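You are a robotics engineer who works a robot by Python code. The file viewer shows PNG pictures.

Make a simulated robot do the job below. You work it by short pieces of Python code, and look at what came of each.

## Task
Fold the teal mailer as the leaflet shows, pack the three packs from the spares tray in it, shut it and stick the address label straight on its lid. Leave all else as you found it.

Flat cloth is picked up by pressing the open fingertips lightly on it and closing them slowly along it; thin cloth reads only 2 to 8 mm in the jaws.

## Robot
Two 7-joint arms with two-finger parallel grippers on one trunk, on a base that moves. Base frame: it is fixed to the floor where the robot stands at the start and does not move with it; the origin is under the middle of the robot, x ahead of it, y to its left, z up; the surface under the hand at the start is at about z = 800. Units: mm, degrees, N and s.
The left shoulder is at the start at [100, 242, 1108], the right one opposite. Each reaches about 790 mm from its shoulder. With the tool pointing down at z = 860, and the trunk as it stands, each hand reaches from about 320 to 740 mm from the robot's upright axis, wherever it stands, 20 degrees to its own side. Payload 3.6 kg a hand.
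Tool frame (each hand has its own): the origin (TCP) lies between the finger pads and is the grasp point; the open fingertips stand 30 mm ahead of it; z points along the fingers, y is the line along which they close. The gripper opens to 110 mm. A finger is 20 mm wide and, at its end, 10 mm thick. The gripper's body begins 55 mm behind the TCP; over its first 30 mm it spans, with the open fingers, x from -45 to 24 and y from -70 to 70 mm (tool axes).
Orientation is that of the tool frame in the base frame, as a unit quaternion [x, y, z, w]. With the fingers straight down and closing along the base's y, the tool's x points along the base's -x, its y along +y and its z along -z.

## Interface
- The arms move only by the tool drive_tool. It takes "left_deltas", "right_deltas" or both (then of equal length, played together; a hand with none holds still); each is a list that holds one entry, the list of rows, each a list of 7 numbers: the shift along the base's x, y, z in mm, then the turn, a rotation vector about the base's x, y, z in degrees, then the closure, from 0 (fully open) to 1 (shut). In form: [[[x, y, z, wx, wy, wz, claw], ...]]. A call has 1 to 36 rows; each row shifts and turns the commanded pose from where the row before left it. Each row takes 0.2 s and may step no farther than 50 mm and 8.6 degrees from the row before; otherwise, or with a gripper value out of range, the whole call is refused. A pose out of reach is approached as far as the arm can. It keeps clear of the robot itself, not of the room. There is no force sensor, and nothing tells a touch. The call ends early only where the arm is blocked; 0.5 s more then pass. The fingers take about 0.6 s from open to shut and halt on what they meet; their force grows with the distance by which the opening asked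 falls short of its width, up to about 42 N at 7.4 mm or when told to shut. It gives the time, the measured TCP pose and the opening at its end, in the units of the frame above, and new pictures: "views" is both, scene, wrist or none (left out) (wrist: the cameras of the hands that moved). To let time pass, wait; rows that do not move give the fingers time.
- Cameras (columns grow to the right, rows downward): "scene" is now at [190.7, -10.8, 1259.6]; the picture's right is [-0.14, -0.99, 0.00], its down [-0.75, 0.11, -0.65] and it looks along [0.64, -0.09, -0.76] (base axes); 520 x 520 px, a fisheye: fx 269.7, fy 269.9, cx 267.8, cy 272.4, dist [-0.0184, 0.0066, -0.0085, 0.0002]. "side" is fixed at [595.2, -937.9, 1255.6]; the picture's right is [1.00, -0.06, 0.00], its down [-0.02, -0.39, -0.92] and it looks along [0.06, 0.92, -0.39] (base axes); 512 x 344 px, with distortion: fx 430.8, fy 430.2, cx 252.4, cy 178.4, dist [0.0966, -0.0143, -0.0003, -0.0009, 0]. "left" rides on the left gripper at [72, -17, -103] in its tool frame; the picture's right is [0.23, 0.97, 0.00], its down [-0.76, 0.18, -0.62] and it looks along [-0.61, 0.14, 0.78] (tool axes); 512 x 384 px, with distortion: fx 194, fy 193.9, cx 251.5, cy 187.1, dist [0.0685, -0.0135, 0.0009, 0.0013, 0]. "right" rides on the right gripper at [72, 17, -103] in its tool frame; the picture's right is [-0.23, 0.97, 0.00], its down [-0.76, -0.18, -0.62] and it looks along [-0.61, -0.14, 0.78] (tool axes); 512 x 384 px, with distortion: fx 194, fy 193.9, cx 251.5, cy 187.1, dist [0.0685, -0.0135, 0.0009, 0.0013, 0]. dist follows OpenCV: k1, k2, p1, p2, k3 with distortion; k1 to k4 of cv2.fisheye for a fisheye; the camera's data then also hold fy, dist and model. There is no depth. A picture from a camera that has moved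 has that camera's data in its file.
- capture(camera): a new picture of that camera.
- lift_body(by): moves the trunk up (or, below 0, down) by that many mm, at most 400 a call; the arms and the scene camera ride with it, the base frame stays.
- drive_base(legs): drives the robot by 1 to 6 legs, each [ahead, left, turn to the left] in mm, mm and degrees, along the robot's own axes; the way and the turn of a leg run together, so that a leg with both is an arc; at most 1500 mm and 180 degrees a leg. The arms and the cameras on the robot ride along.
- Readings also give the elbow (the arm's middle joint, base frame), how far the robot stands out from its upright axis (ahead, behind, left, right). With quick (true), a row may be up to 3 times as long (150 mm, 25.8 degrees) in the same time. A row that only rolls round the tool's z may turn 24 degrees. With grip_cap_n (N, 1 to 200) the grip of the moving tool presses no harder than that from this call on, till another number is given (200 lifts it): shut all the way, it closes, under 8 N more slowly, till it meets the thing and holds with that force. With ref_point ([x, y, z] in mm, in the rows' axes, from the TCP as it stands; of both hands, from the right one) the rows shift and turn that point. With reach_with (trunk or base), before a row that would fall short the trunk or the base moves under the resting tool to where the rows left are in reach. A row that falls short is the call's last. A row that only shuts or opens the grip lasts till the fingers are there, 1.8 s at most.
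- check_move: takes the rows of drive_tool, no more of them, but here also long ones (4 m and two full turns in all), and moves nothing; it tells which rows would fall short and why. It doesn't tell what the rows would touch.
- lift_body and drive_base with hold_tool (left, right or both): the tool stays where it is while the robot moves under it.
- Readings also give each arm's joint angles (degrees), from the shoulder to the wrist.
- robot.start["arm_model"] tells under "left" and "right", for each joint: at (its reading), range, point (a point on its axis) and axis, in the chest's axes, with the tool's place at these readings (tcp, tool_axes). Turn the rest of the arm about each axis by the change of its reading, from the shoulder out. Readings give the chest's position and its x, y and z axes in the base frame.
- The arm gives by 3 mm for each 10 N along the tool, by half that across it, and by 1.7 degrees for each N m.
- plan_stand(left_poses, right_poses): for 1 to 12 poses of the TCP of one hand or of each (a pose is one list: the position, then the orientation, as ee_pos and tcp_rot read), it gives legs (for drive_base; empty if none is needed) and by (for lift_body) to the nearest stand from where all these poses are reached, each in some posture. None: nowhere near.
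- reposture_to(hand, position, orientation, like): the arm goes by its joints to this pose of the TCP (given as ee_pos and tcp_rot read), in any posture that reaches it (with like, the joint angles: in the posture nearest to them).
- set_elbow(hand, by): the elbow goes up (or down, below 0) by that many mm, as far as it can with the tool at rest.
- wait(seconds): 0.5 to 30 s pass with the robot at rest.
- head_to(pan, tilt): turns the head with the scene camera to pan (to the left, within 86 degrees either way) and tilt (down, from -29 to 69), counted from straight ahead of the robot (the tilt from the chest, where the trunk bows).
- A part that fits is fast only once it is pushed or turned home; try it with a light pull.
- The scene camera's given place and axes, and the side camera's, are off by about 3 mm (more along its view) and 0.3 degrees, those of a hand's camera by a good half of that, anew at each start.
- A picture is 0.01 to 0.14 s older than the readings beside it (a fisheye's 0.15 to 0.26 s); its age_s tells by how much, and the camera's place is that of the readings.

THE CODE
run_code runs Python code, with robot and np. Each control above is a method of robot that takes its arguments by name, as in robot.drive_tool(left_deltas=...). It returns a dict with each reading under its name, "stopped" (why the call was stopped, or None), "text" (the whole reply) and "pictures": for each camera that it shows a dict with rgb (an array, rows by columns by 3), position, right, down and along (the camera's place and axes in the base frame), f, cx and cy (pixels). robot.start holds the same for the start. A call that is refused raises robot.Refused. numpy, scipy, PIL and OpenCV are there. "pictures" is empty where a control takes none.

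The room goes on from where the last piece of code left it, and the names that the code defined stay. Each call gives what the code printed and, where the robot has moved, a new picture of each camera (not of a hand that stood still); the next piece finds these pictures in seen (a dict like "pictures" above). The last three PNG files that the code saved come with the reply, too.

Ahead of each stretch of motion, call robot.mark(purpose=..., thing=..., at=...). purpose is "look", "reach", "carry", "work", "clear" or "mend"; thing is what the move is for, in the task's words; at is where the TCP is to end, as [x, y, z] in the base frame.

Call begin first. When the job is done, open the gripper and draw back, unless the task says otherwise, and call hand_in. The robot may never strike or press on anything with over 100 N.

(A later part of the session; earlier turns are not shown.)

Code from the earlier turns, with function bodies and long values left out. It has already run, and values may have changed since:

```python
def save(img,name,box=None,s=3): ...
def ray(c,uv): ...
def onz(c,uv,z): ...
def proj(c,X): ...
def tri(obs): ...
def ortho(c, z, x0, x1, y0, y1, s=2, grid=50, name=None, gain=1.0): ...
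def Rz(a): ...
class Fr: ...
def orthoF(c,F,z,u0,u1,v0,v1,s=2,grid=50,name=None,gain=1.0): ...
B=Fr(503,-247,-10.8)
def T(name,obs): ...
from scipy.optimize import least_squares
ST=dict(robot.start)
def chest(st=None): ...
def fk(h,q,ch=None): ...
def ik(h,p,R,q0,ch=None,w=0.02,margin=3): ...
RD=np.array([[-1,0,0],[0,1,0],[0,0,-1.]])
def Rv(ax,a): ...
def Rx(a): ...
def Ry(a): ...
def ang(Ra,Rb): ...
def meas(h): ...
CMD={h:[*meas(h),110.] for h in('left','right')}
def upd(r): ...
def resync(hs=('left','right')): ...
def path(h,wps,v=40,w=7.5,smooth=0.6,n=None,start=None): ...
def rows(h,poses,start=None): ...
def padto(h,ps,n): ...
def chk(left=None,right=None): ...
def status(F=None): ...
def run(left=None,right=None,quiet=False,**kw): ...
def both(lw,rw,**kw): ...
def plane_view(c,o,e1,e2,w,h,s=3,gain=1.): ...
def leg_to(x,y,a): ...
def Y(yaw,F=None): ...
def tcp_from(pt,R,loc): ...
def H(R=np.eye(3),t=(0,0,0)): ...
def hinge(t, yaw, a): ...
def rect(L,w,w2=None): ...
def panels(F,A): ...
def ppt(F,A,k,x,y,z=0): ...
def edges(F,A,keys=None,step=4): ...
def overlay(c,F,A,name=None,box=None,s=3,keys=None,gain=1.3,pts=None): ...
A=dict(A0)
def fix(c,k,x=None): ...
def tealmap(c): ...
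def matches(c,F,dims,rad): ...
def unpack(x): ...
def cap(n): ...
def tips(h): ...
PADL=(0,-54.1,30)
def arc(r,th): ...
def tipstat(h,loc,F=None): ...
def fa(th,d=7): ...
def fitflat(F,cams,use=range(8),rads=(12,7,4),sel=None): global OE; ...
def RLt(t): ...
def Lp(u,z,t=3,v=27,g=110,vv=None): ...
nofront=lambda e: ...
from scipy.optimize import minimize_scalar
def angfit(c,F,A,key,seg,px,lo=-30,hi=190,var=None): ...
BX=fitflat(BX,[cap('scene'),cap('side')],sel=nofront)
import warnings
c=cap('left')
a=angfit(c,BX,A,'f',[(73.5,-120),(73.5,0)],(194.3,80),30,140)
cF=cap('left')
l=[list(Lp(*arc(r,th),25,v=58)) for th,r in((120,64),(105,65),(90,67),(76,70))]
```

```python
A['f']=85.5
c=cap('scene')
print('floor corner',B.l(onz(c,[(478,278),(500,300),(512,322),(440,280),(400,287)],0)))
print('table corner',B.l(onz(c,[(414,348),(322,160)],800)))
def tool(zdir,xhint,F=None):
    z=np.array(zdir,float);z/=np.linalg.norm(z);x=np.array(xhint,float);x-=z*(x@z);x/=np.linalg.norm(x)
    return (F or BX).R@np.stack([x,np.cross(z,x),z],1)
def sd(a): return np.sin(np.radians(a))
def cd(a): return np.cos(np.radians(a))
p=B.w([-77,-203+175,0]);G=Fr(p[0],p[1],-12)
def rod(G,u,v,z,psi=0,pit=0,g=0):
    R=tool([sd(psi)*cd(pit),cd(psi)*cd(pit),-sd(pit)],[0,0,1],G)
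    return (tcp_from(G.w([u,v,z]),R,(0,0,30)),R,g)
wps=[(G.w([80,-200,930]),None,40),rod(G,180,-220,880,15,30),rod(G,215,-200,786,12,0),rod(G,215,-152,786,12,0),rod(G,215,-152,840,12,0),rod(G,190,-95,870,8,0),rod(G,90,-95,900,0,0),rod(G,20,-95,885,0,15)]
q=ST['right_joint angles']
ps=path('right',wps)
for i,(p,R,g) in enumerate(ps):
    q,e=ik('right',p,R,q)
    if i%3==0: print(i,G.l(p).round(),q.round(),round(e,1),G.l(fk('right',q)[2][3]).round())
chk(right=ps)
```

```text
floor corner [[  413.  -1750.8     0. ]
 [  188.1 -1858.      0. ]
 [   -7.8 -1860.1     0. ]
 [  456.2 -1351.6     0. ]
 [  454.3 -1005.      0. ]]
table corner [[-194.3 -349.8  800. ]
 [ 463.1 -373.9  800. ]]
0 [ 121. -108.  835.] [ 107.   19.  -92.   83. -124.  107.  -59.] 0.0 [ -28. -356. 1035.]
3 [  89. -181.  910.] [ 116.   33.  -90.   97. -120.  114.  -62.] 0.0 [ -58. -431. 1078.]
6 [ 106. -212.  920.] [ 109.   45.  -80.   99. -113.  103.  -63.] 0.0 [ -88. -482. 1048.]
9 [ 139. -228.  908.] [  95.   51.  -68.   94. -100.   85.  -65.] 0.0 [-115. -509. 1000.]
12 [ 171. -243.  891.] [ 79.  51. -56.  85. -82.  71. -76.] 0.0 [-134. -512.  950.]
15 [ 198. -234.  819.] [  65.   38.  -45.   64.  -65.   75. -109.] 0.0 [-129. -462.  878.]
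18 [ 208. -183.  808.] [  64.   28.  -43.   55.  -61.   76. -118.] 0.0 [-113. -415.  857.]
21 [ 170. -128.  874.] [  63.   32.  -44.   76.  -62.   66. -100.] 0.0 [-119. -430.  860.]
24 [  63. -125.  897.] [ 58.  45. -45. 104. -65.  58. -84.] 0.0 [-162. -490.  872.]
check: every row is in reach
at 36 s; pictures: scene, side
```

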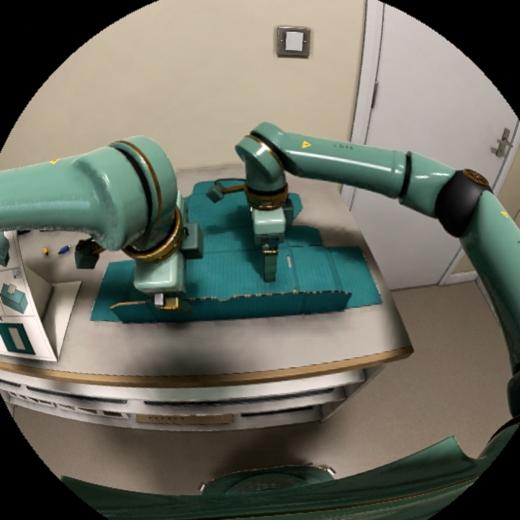

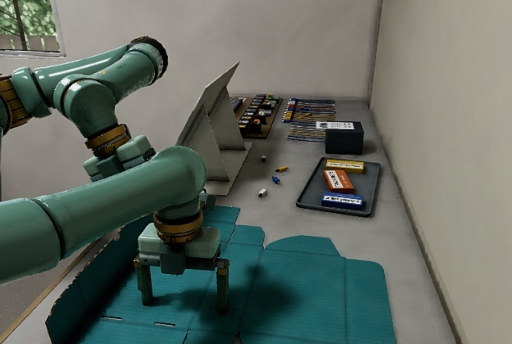

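```python
p=BX.l(CMD['right'][0])
rw=[(BX.w([p[0],p[1],880]),None,None,25),(BX.w([90,-190,930]),None,40),rod(BX,130,-230,890,15,55,0)]
lw=[(BX.w([-76,40,895]),BX.R@Ry(-8)@Rz(-90)@RD,70),(BX.w([-80.5,32,868]),Y(-90,BX),36,20)]
l,r_=both(lw,rw);chk(l,r_)
robot.mark(purpose='reach',thing='teal mailer front wall',at=lw[-1][0].tolist())
run(l,r_,quiet=True)
def grip(h,g,**kw): return run(**{h:[[CMD[h][0],CMD[h][1],g]]},**kw)
grip('left',0,grip_cap_n=25);
```

```text
check: every row is in reach
left tcp(F) [-85.  -16.  868.6] meas-cmd(F) [0.5 0.5 0.6] rot err [ 0.2  0.  -0.1] gap 2.7 q [ 119   23  -97  113  129 -100   27] elb [-118.  270. 1091.]
right tcp(F) [ 103.3 -306.1  913.3] meas-cmd(F) [-1.8 -0.2 -1.3] rot err [-0.1  0.2 -0.1] gap 0.0 q [ 100   49  -71   81 -101   90  -69] elb [-188. -527. 1014.]
t 41.1 base [-42.4, -212.1, -11.0] chest [67.9, -232.2, 1041.4] stopped None
at 41 s; pictures: scene, right, left, side
```

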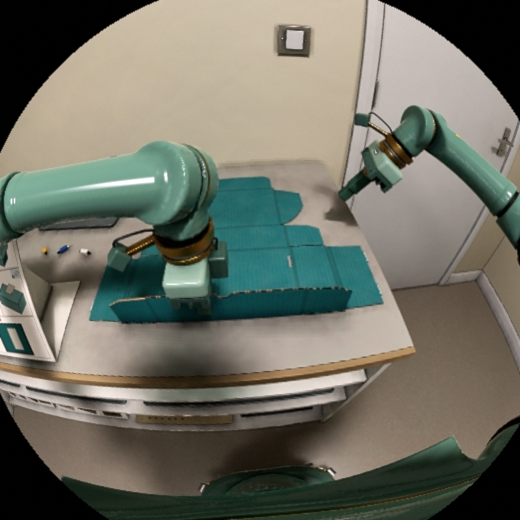

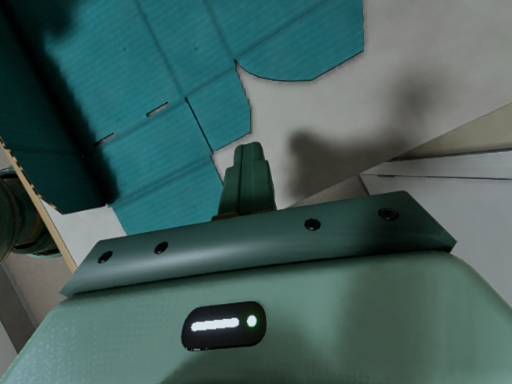

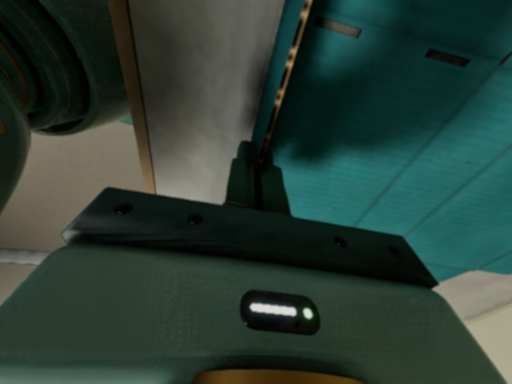

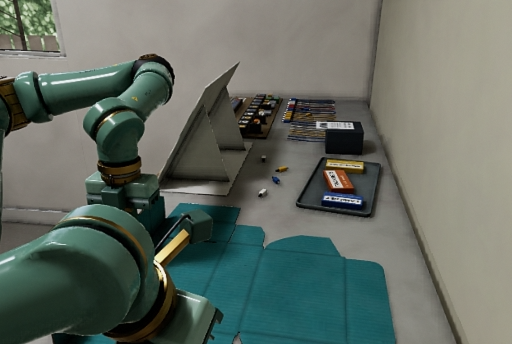

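```python
BX=fitflat(BX,[cap('scene'),cap('right')],sel=nofront)
hl=BX.l(CMD['left'][0]);print(hl)
p=B.w([-72,-53,0]);G=Fr(p[0],p[1],-12.2)
dR=Rz(G.a-BX.a)
l=path('left',[(G.w(hl+[0,0,2]),dR@CMD['left'][1],0)],v=22)
robot.mark(purpose='carry',thing='teal mailer',at=(G.w(hl)+B.R@[0,-150,0]).tolist())
run(l,quiet=True)
x0,y0,a0=ST['robot x, y, heading'];d=B.R@np.array([-3.5,-149,0])
def drive(legs,**kw):
    b0=np.array(ST['robot x, y, heading']);r=robot.drive_base(legs=legs,**kw);upd(r);b1=np.array(ST['robot x, y, heading'])
    if r['stopped']:print('!!',r['text'])
    resync();return b0,b1
b0,b1=drive([leg_to(x0+d[0],y0+d[1],a0)]);status()
o=Rz(b1[2]-b0[2])@(G.o-[b0[0],b0[1],0])+[b1[0],b1[1],0]
BX=fitflat(Fr(o[0],o[1],G.a+b1[2]-b0[2]),[cap('scene'),cap('right')],sel=nofront)
A['f']=90
orthoF(cap('right'),BX,803,-150,400,-330,100,2,name='a.png',gain=1.5);
```

```text
fit [ -7.  -52.6] -14.06 [52, 15] 0.19
[-80.5  31.6 868. ]
left tcp(F) [-154.  -165.5  868.1] meas-cmd(F) [0. 0. 0.] rot err [0. 0. 0.] gap 2.7 q [121  22 -98 126 128 -97  40] elb [-121.  119. 1100.]
right tcp(F) [ 100.4 -456.4  914.2] meas-cmd(F) [0. 0. 0.] rot err [0. 0. 0.] gap 0.0 q [ 100   49  -71   81 -101   90  -69] elb [-192. -675. 1015.]
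t 44.4 base [-75.2, -354.1, -10.9] chest [35.6, -376.7, 1041.1] stopped None
fit [ -73.9 -200.6] -12.19 [47, 11] 0.32
at 44 s; pictures: scene, right, left, side, a.png
```

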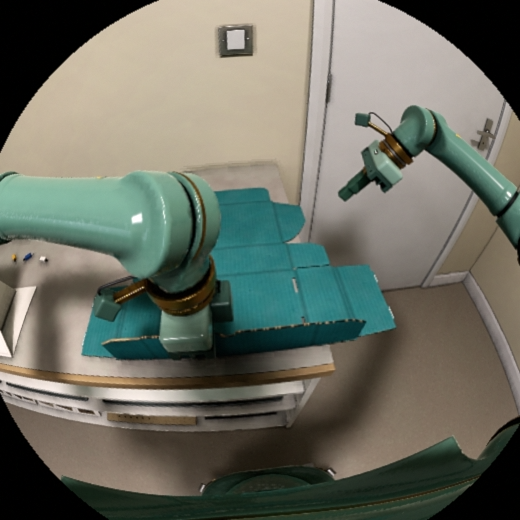

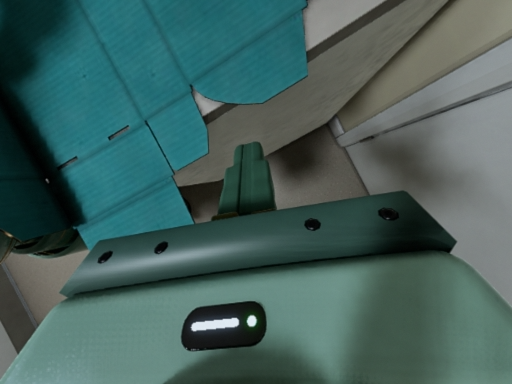

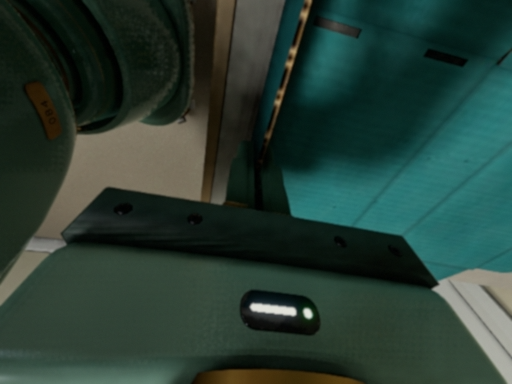

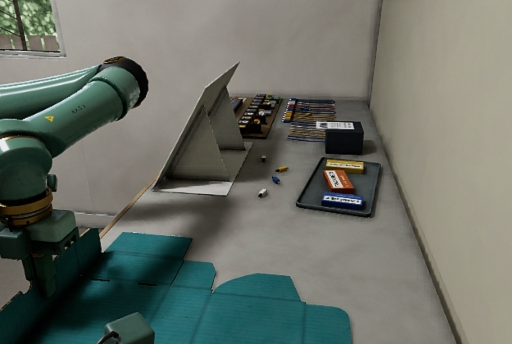

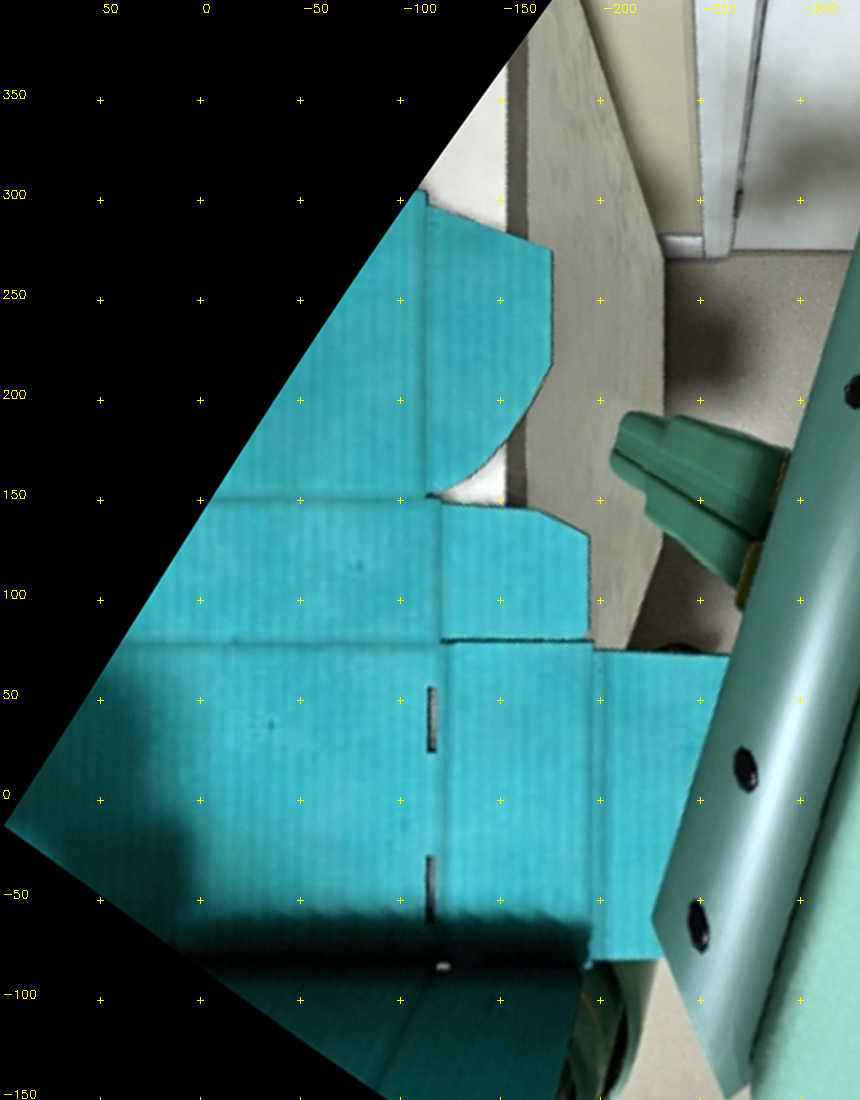

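```python
p=BX.l(CMD['left'][0])
RH=BX.R@Ry(-8)@RD
lw=[(None,None,30),(BX.w([p[0],p[1],922]),None,30,30),(tcp_from(BX.w([-30,-15,885]),RH,(0,0,30)),RH,110),(tcp_from(BX.w([-35,-15,815]),RH,(0,0,30)),RH,110),(tcp_from(BX.w([-35,-15,796]),RH,(0,0,30)),RH,110,8)]
rw=[rod(BX,215,-235,830,12,15),rod(BX,235,-205,785,10,0),rod(BX,235,-159,785,10,0)+(15,)]
l,r_=both(lw,rw);chk(l,r_)
robot.mark(purpose='reach',thing='teal mailer back wall and lid',at=rw[-1][0].tolist())
run(l,r_,grip_cap_n=200);tipstat('left',(0,0,30));tipstat('right',(0,0,30))
robot.mark(purpose='work',thing='teal mailer back wall and lid',at=rod(BX,228,-150,850,10,0)[0].tolist())
run(right=path('right',[rod(BX,235,-159,815,10,0),rod(BX,228,-150,850,10,0)],v=15));
```

```text
check: right hand would fall short: row 16 (row 16: the arm is stretched; short by 9.0 mm and 1.0 degrees; another posture of the arm reaches the last pose; with reach_with the robot looks for a place from which the rows are in reach)
left tcp(F) [-113.8 -214.2  833.6] meas-cmd(F) [-0.3  0.5  7.9] rot err [-0.  -0.3 -0. ] gap 109.3 q [ 136    6 -118  117  117  -70  121] elb [-131.   33. 1172.]
right tcp(F) [ 148.9 -393.6  783.2] meas-cmd(F) [-2.3  1.1 -1.8] rot err [ 0.3 -0.3 -0. ] gap 0.0 q [  76   20  -52   22  -61   98 -139] elb [-156. -543.  889.]
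t 49.5 base [-75.1, -353.8, -10.9] chest [36.2, -376.0, 1040.3] stopped None
tip meas [-35.2 -14.6 803.9] cmd [-35. -15. 796.]
tip meas [ 232.7 -157.9  783.4] cmd [ 235. -159.  785.]
left tcp(F) [-113.8 -214.2  833.6] meas-cmd(F) [-0.3  0.5  7.9] rot err [-0.  -0.3 -0. ] gap 109.3 q [ 136    6 -118  117  117  -70  121] elb [-132.   36. 1168.]
right tcp(F) [ 143.6 -385.   850.2] meas-cmd(F) [-0.8  0.5  0.2] rot err [ 0.1 -0.2  0.2] gap 0.0 q [  71   30  -45   50  -61   83 -117] elb [-179. -595.  883.]
t 51.1 base [-75.2, -353.8, -10.9] chest [36.3, -376.3, 1040.2] stopped None
at 51 s; pictures: scene, right, left, side
```

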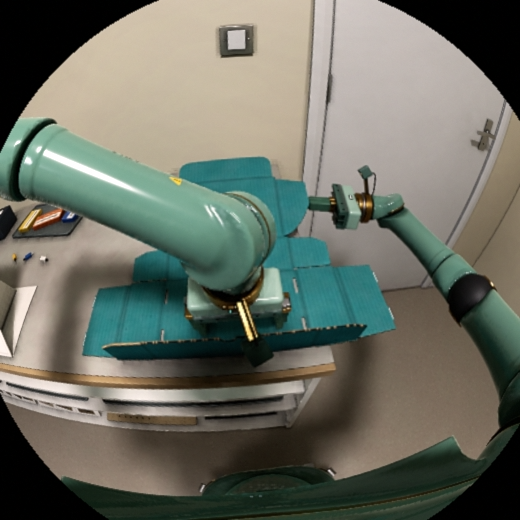

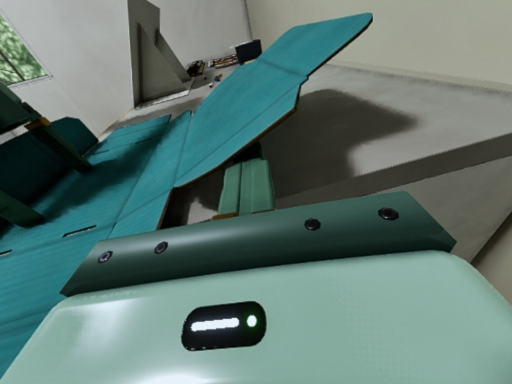

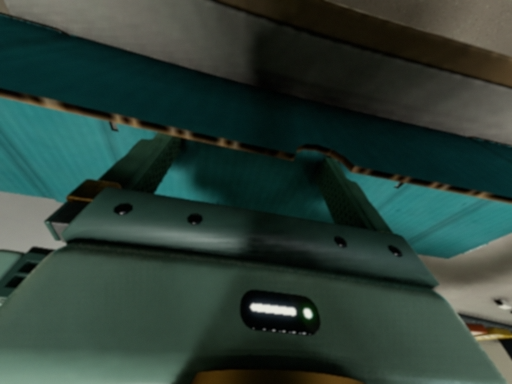

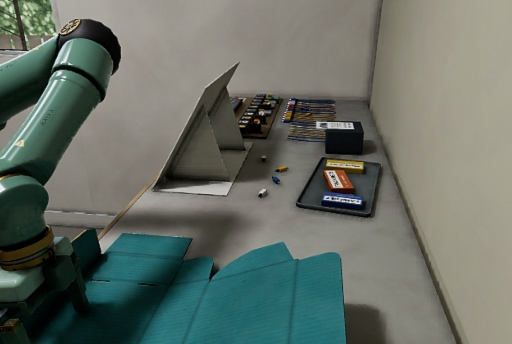

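```python
def chk(left=None,right=None,strict=True):
    n=max(len(left or []),len(right or []));kw={}
    for h,ps in(('left',left),('right',right)):
        if ps:
            ps=padto(h,ps,n)
            if n>36: ps=[ps[i] for i in np.linspace(0,n-1,36).round().astype(int)]
            kw[h+'_deltas']=[rows(h,ps)]
    t=robot.check_move(**kw)['text'];print('check:',n,t)
    if strict and 'every row' not in t: raise RuntimeError('reach')
def ptfit(obs,F,A,vars_,fitF=False):
    # obs: (cam,key,(x,y),pixel)
    def mk(x):
        A2=dict(A);A2.update(dict(zip(vars_,x)))
        return (Fr(F.o[0]+x[-3],F.o[1]+x[-2],F.a+x[-1]) if fitF else F),A2
    def res(x):
        G,A2=mk(x);Pn=panels(G,A2)
        return np.nan_to_num(np.concatenate([proj(c,(Pn[k][0]@np.array([*xy,0,1.]))[:3])[0]-px for c,k,xy,px in obs]),nan=100)
    s=least_squares(res,[A[v] for v in vars_]+([0,0,0] if fitF else []));G,A2=mk(s.x)
    print({v:round(float(A2[v]),1) for v in vars_},s.x[-3:] if fitF else '','res',s.fun.round(1));return G,A2
cr,cs=cap('right'),cap('side');A['f']=85.5;A['b']=15;A['lid']=10
_,A=ptfit([(cr,'lid',(0,-112),(174,187)),(cr,'lid',(152,-112),(307,76)),(cr,'dr',(65,123),(295,109)),(cs,'lid',(0,112),(211,281)),(cs,'lid',(152,112),(295,259))],BX,A,['b','lid','dr'])
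overlay(cr,BX,A,'a.png',(0,0,420,260),2.8);
```

```text
{'b': 16.7, 'lid': 6.8, 'dr': 11.8}  res [ 0.7 -2.4 -1.3  1.  -1.3  0.8 -1.9  1.3  1.8 -1.3]
at 51 s; pictures: a.png
```

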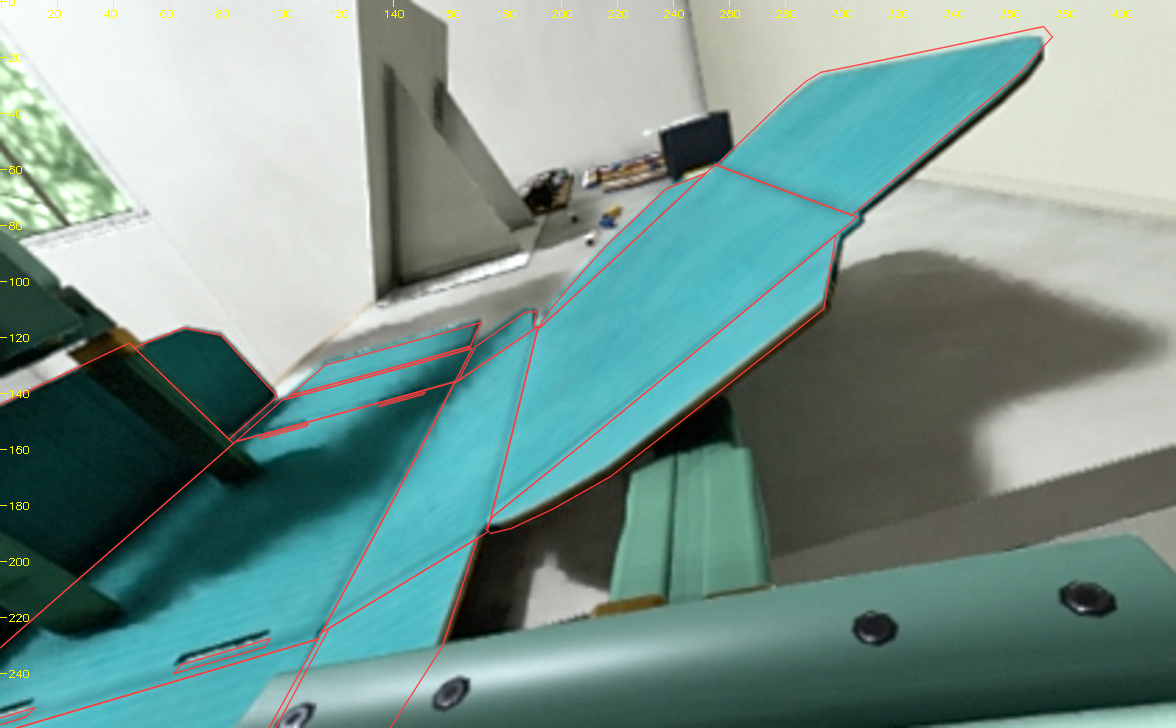

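```python
def brod(th,r,psi,pit,v=-104,off=12):
    return rod(BX,78.5+r*cd(th)+off*sd(th),v,802.5+r*sd(th)-off*cd(th),psi,pit)
wps=[brod(27,140,8,0,-125),brod(36,128,4,0),brod(50,125,0,0),brod(65,122,-5,3),brod(80,112,-8,10),brod(95,102,-8,15),brod(108,100,-8,15),brod(118,100,-8,15)]
r_=path('right',wps,v=24);chk(right=r_)
robot.mark(purpose='work',thing='teal mailer back wall',at=wps[-1][0].tolist())
run(right=r_);tipstat('right',(0,0,30))
A.update(b=117,lid=0,dr=10);cr=cap('right');overlay(cr,BX,A,'a.png',(0,0,420,260),2.8);
overlay(cap('side'),BX,A,'b.png',(0,80,260,344),3.5);
```

```text
check: 11 every row is in reach
left tcp(F) [-114.7 -215.2  834. ] meas-cmd(F) [-1.2 -0.5  8.3] rot err [-0.1  0.  -0.2] gap 109.4 q [ 136    6 -118  117  117  -70  121] elb [-132.   33. 1170.]
right tcp(F) [ -30.1 -334.4  903.9] meas-cmd(F) [ 0.9  0.1 -0.3] rot err [-0.1 -0.5 -0.7] gap 0.0 q [ 66  50 -49 103 -68  71 -87] elb [-247. -684.  906.]
t 53.7 base [-75.1, -353.8, -10.9] chest [36.1, -376.4, 1040.3] stopped None
tip meas [  43.5 -103.9  896.1] cmd [  42.1 -104.   896.4]
at 54 s; pictures: scene, right, side, a.png, b.png
```

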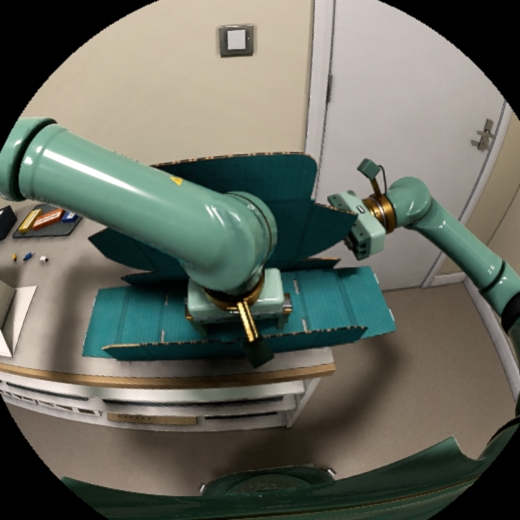

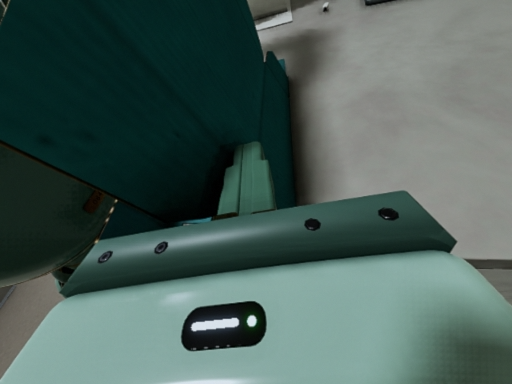

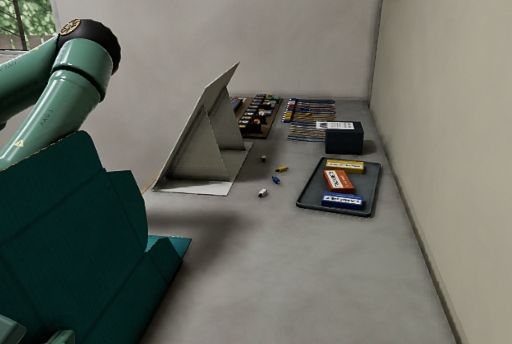

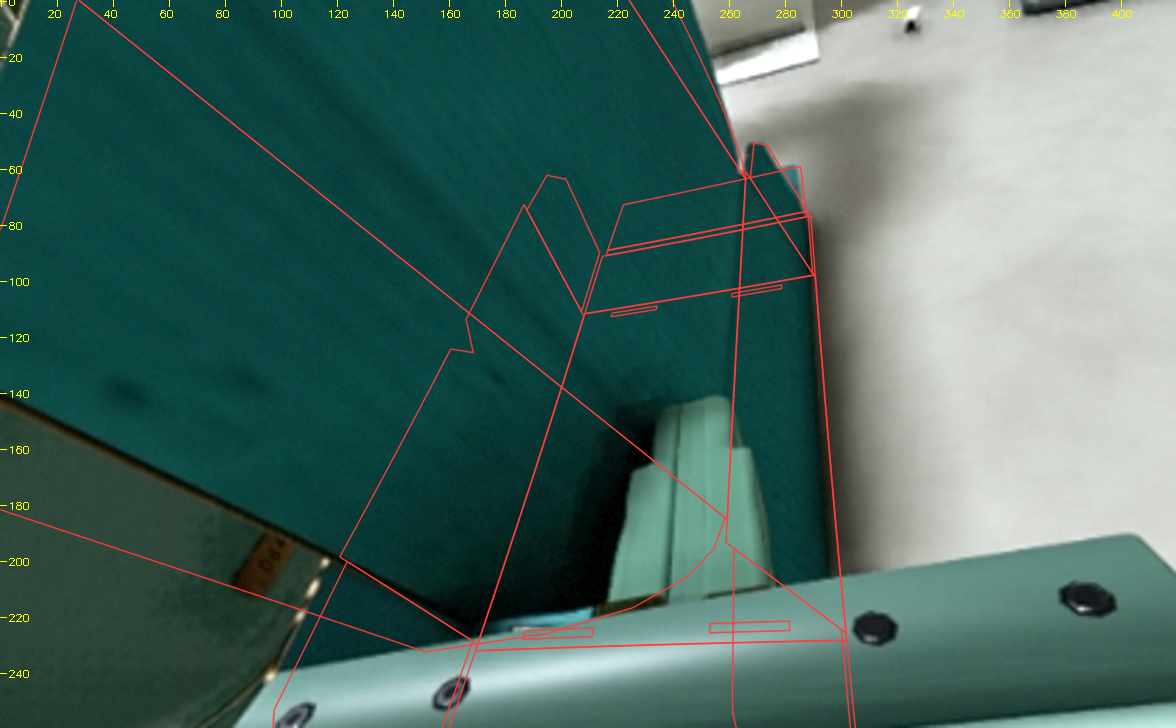

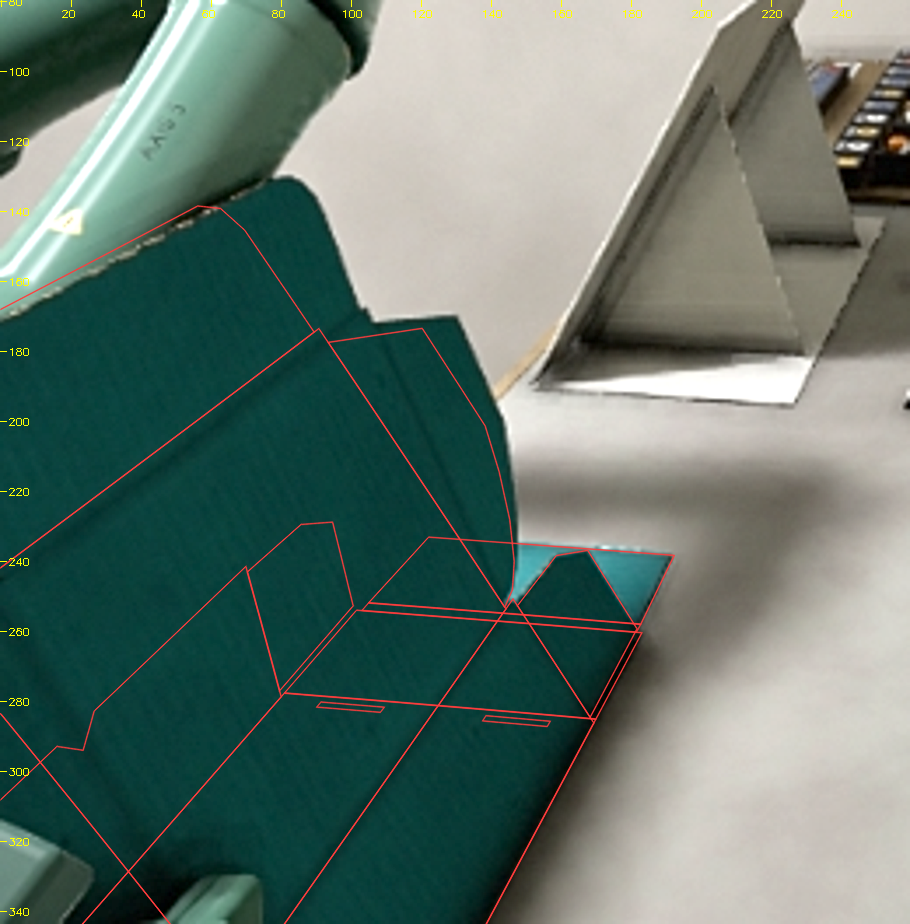

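```python
wps=[rod(BX,33,-104,889.5,-8,15),rod(BX,25.5,-104,881.5,-8,15)]
robot.mark(purpose='work',thing='teal mailer back wall',at=wps[-1][0].tolist())
run(right=path('right',wps,v=9,smooth=0.3));tipstat('right',(0,0,30))
A.update(b=136,lid=-30,tk=-10,dr=10);cs=cap('side')
overlay(cs,BX,A,'b.png',(0,80,260,344),3.5);
```

```text
left tcp(F) [-114.7 -215.2  834. ] meas-cmd(F) [-1.2 -0.5  8.3] rot err [-0.   0.  -0.4] gap 109.4 q [ 136    6 -118  117  117  -70  121] elb [-132.   33. 1170.]
right tcp(F) [ -45.  -332.7  892. ] meas-cmd(F) [2.6 1.3 2.7] rot err [ 0.4 -0.5 -0.6] gap 0.0 q [ 63  52 -48 107 -67  69 -87] elb [-258. -689.  902.]
t 54.9 base [-75.1, -353.8, -10.9] chest [36.0, -376.4, 1040.3] stopped None
tip meas [  28.4 -102.6  884.4] cmd [  25.5 -104.   881.5]
at 55 s; pictures: scene, right, side, b.png
```

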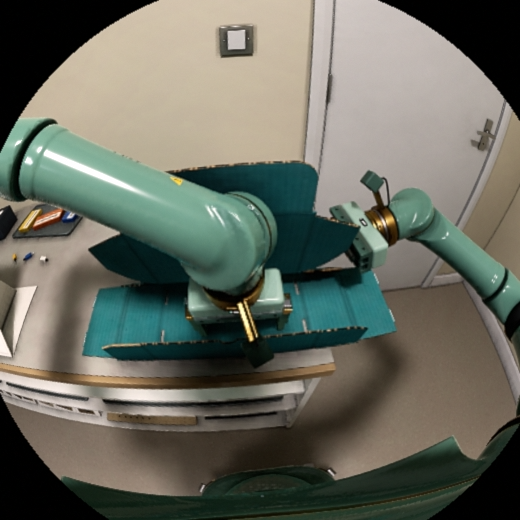

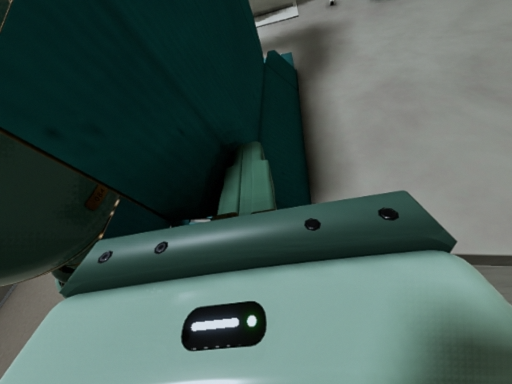

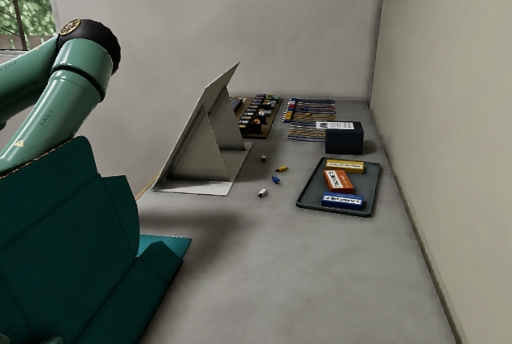

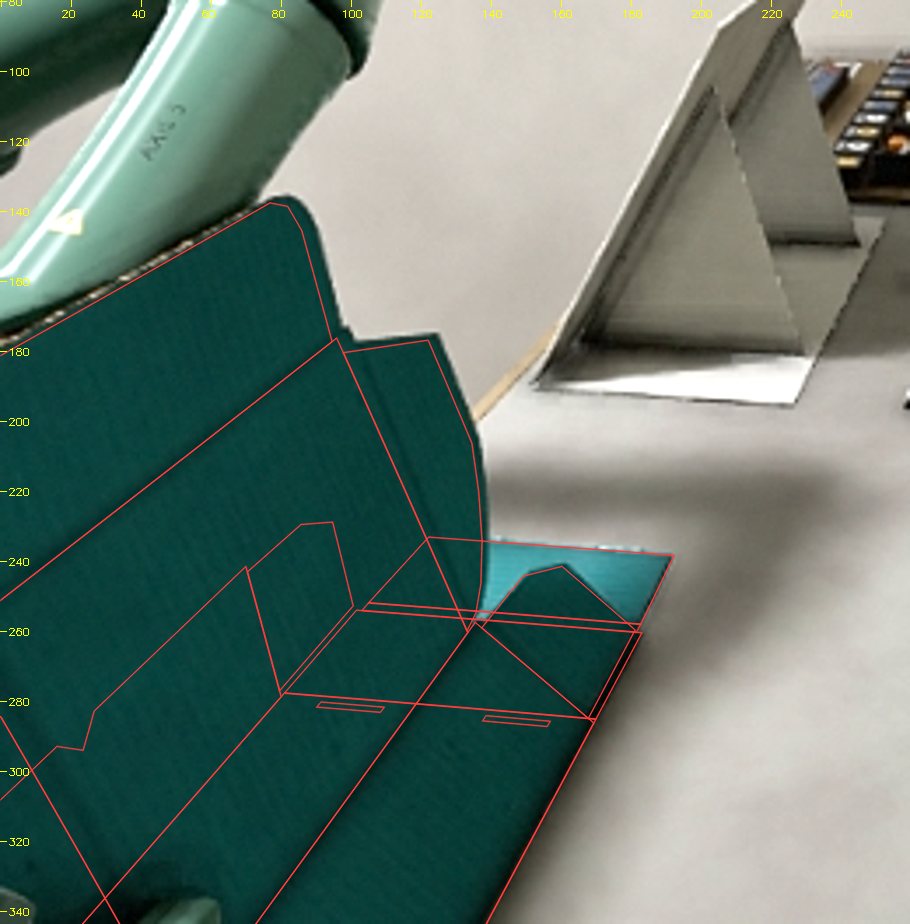

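```python
rw=[rod(BX,60,-106,897,-8,15)+(22,),rod(BX,108,-125,900,-8,18)+(22,),rod(BX,115,-205,880,-5,28),rod(BX,101,-182,826,-4,38)]
lw=[(tcp_from(BX.w([-35,-15,797]),RH,(0,0,30)),RH,110,0.4),(tcp_from(BX.w([-35,-15,814]),RH,(0,0,30)),RH,110,14),(tcp_from(BX.w([-10,30,814]),Y(0,BX),(0,0,30)),Y(0,BX),110,30),(BX.w([-10,30,827.5]),None,110,9)]
r_=path('right',rw);l=[list(CMD['left'])]*5+path('left',lw[1:],smooth=0.4)
chk(l,r_)
robot.mark(purpose='reach',thing='teal mailer back right ear',at=rw[-1][0].tolist())
run(l,r_)
A.update(b=89,lid=-10,tk=-2,dr=0)
overlay(cap('side'),BX,A,'b.png',(0,80,300,344),3.5);overlay(cap('right'),BX,A,'a.png',(0,0,420,260),2.8);
```

```text
check: 11 every row is in reach
left tcp(F) [ -83.9 -170.1  833. ] meas-cmd(F) [-0.7  0.3  5.5] rot err [ 0.  -0.3 -0.1] gap 109.5 q [ 132   16 -118  112  126  -74  106] elb [-126.   88. 1146.]
right tcp(F) [  23.2 -408.6  842.8] meas-cmd(F) [-0.5  0.1 -1.7] rot err [ 0.2  0.  -0.3] gap 0.0 q [ 78  52 -60  90 -86  84 -91] elb [-231. -688.  941.]
t 58.1 base [-75.1, -353.8, -10.9] chest [34.7, -376.3, 1040.5] stopped None
at 58 s; pictures: scene, right, left, side, b.png, a.png
```

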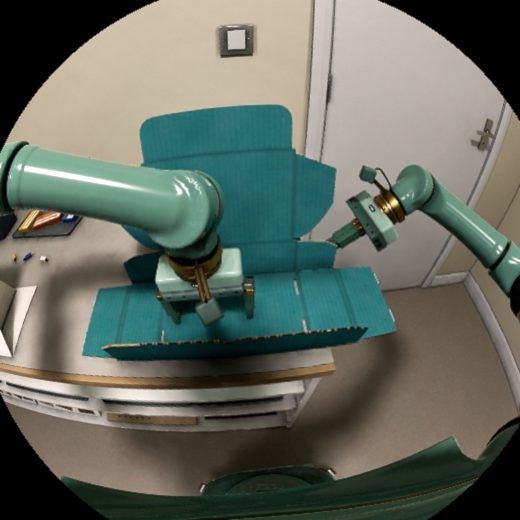

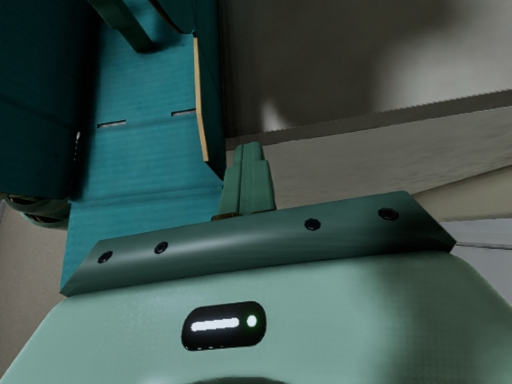

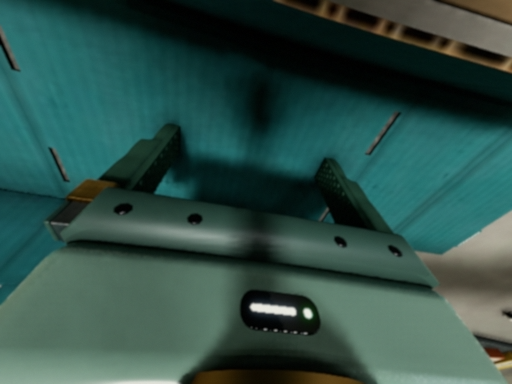

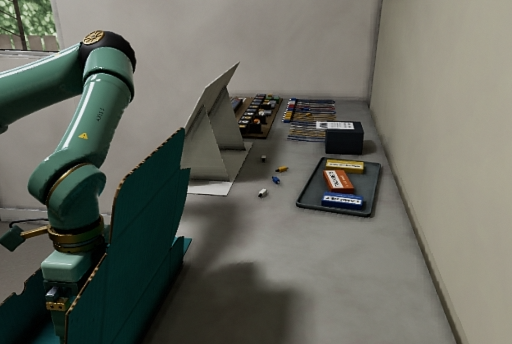

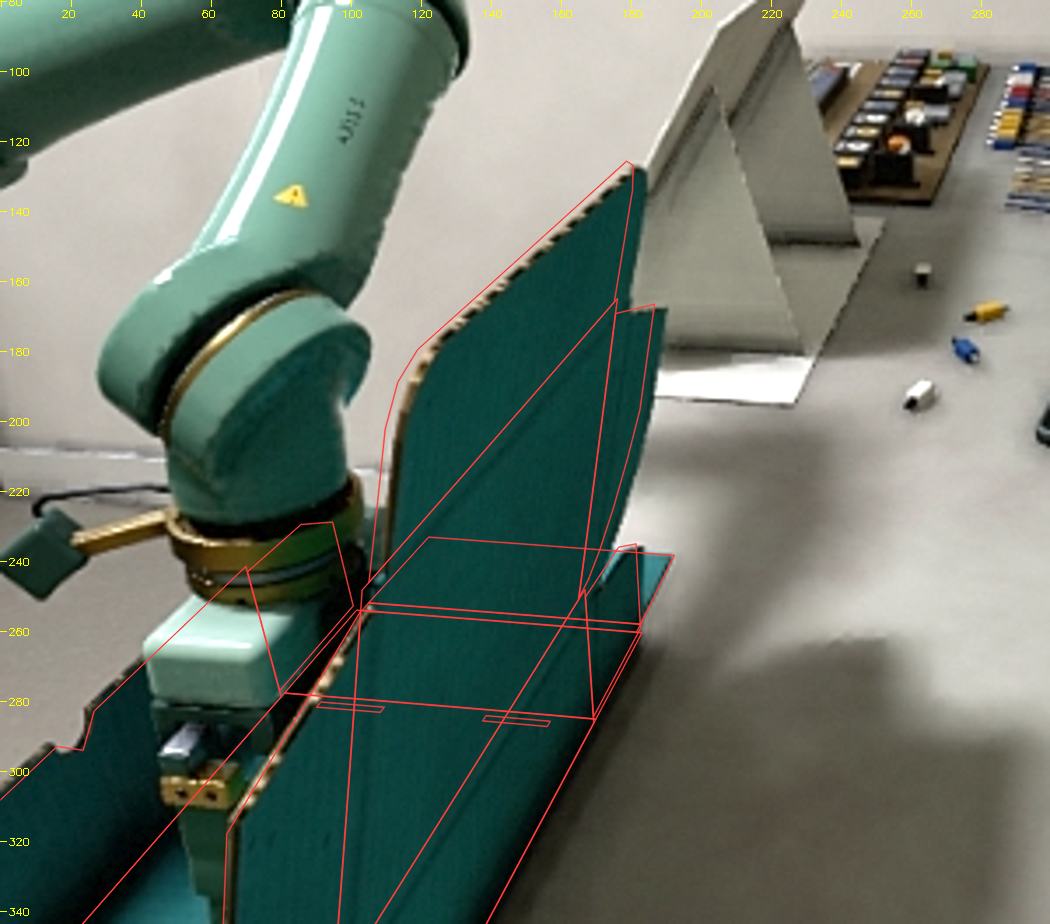

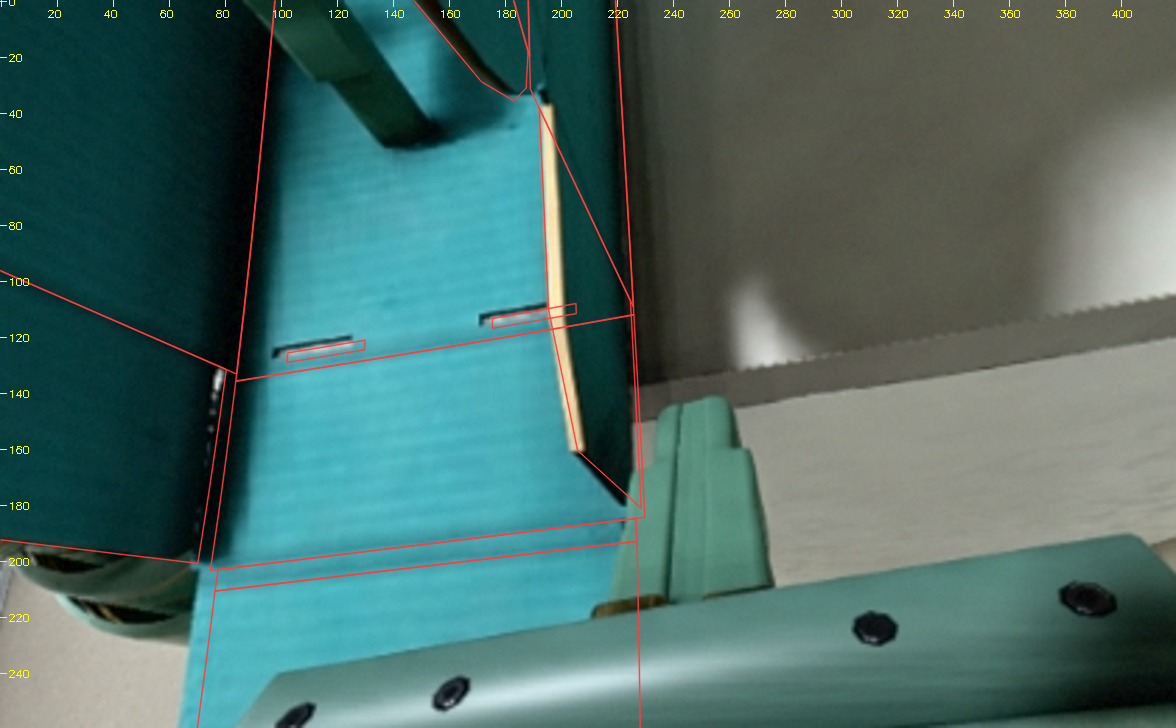

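```python
cr,cl_,cc=cap('right'),cap('left'),cap('scene')
BX,A=ptfit([(cr,'base',(-41.5,-117),(111.5,123.3)),(cl_,'base',(-41.5,117),(383,133.5)),(cl_,'base',(41.5,-117),(59,164)),(cr,'br',(74,55),(205.5,160)),(cr,'br',(0,70.5),(195,37)),(cc,'l2',(70,-73.5),(99,289)),(cc,'l2',(70,73.5),(82.5,355))],BX,A,['b'],fitF=True)
def earpt(fb,side,phi,r=56,off=12,z=826,psi=0,pit=38):
    # fb=+1 back, -1 front; side=+1 left, -1 right
    e=np.array([-fb*sd(phi),side*cd(phi)]);n=np.array([fb*cd(phi),side*sd(phi)])
    p=np.array([fb*(78.5+1.5),side*120.5])+r*e+off*n
    R=tool([sd(psi)*cd(pit),-side*cd(psi)*cd(pit),-sd(pit)],[0,0,1],BX)
    return (tcp_from(BX.w([p[0],p[1],z]),R,(0,0,30)),R,0)
wps=[earpt(1,-1,ph,psi=np.interp(ph,[0,60,137],[-4,0,12]),off=np.interp(ph,[0,45,90,137],[12,12,8,12])) for ph in(0,20,40,60,80,100,120,137)]
r_=path('right',wps,v=22,smooth=0.4);chk(right=r_)
robot.mark(purpose='work',thing='teal mailer back right ear',at=wps[-1][0].tolist())
run(right=r_);tipstat('right',(0,0,30))
A['br']=137
overlay(cap('right'),BX,A,'a.png',(40,0,420,260),3);overlay(cap('scene'),BX,A,'b.png',(200,200,420,380),5);
```

```text
{'b': 83.3} [-3.8  2.3 -0.5] res [ 0.   0.9  2.3  2.1 -3.6  2.4 -0.1 -0.4  0.1  0.2 -1.8  0.4 -2.3  1. ]
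check: 8 every row is in reach
left tcp(F) [ -83.9 -170.1  833. ] meas-cmd(F) [-0.7  0.3  5.5] rot err [ 0.  -0.3 -0.1] gap 109.6 q [ 132   16 -118  112  126  -74  106] elb [-126.   88. 1146.]
right tcp(F) [ -55.4 -310.6  843.4] meas-cmd(F) [-1.8  0.2 -1.1] rot err [ 0.1 -0.1  0.1] gap 0.0 q [  70   54  -60  124 -110   58  -34] elb [-247. -696.  918.]
t 60.2 base [-75.2, -353.8, -10.9] chest [34.5, -376.4, 1040.6] stopped None
tip meas [ 31.2 -87.5 825. ] cmd [ 33.  -87.7 826. ]
at 60 s; pictures: scene, right, side, a.png, b.png
```

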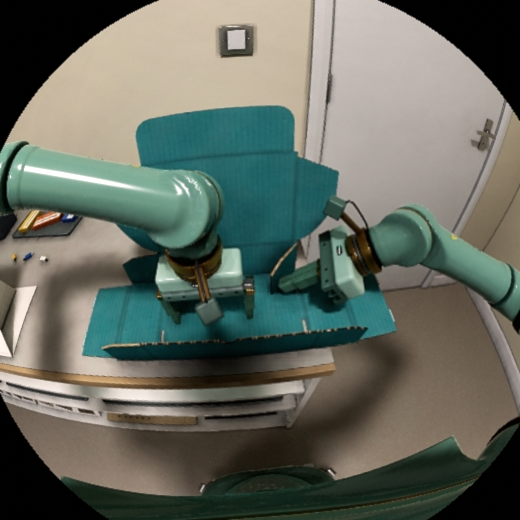

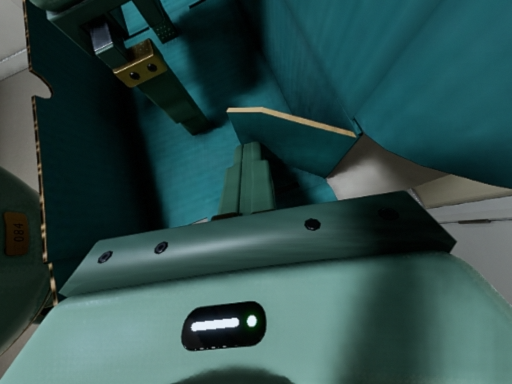

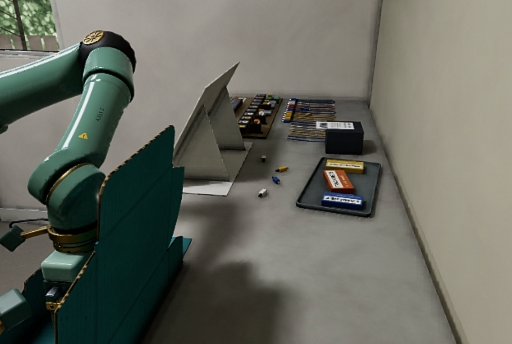

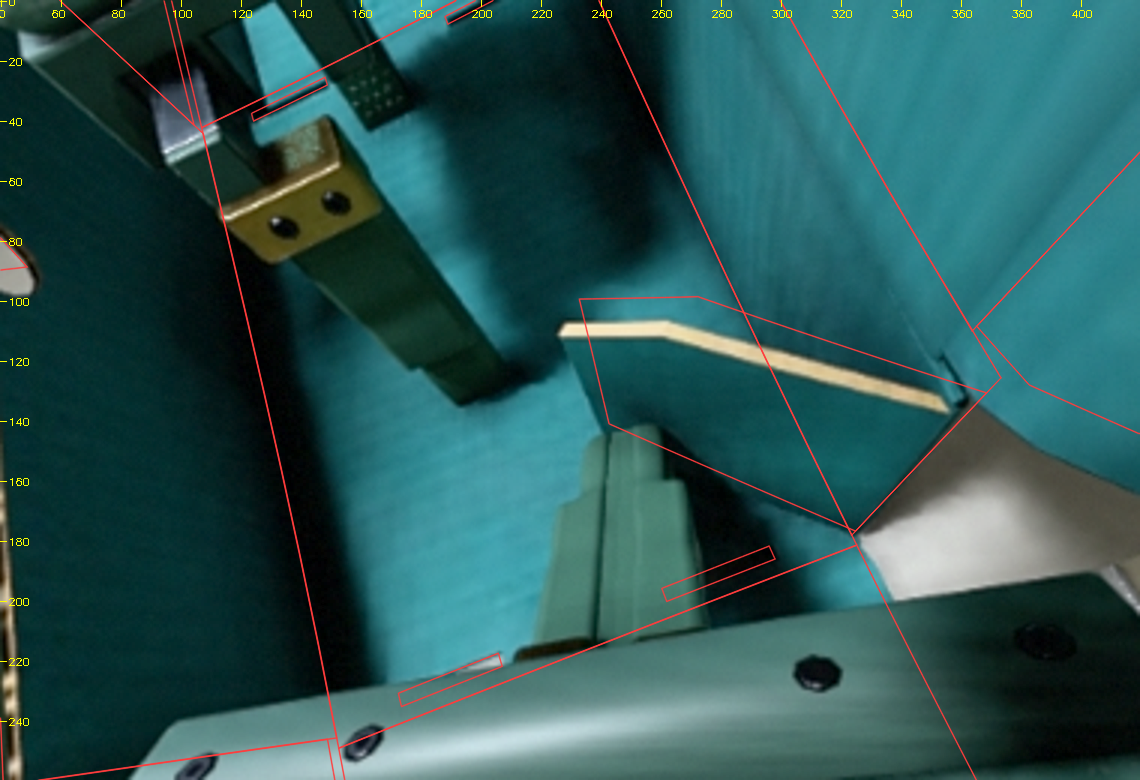

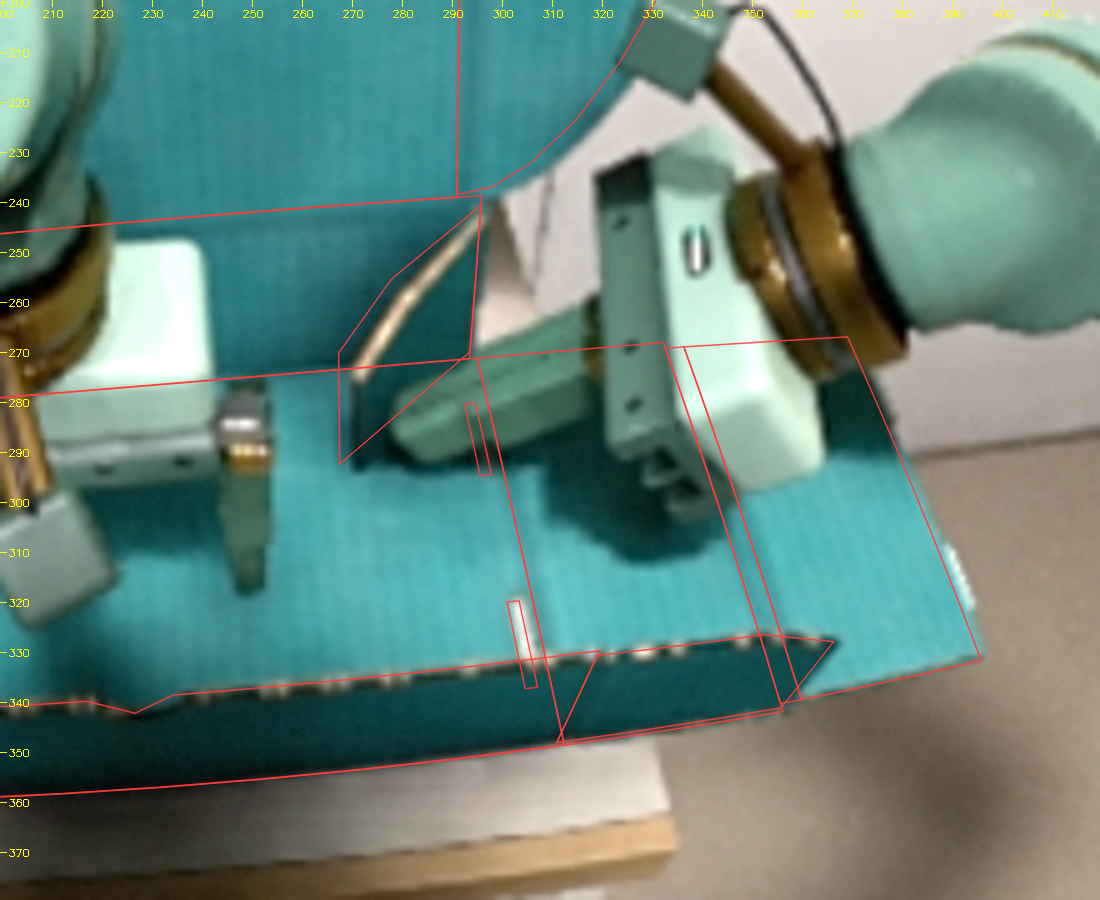

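```python
cr=cap('right')
_,A2=ptfit([(cr,'br',(74,55),(227,109)),(cr,'br',(0,70.5),(357,135.5)),(cr,'br',(48,68.5),(261.5,109)),(cr,'b',(74.5,-120.5),(361,133))],BX,A,['b','br'])
wps=[earpt(1,-1,110,psi=8,off=12),earpt(1,-1,85,psi=0,off=18),rod(BX,-20,-185,828,0,38),rod(BX,-50,-214,828,0,38),rod(BX,-92,-218,828,3,38),rod(BX,-105,-200,826,4,38),earpt(-1,-1,0,off=20,psi=4)]
r_=path('right',wps,v=32,smooth=0.35);chk(right=r_)
robot.mark(purpose='reach',thing='teal mailer front right ear',at=wps[-1][0].tolist())
run(right=r_);A.update(br=88,b=85)
overlay(cap('right'),BX,A,'a.png',(140,0,512,260),3);overlay(cap('scene'),BX,A,'b.png',(200,200,420,380),5);
```

```text
{'b': 87.8, 'br': 135.1}  res [-1.2  0.2 -0.4 -0.5  0.  -1.  -0.9 -2.5]
check: 9 every row is in reach
left tcp(F) [ -83.9 -170.1  833. ] meas-cmd(F) [-0.7  0.3  5.5] rot err [ 0.  -0.3 -0.1] gap 109.6 q [ 132   16 -118  112  126  -74  106] elb [-126.   88. 1146.]
right tcp(F) [-185.2 -392.6  842.7] meas-cmd(F) [ 1.   3.2 -1.8] rot err [0.2 0.1 0.2] gap 0.0 q [ 53  86 -53 143 -83  45 -58] elb [-378. -766. 1006.]
t 62.3 base [-75.1, -353.8, -10.9] chest [34.7, -376.4, 1040.5] stopped None
at 62 s; pictures: scene, right, side, a.png, b.png
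```

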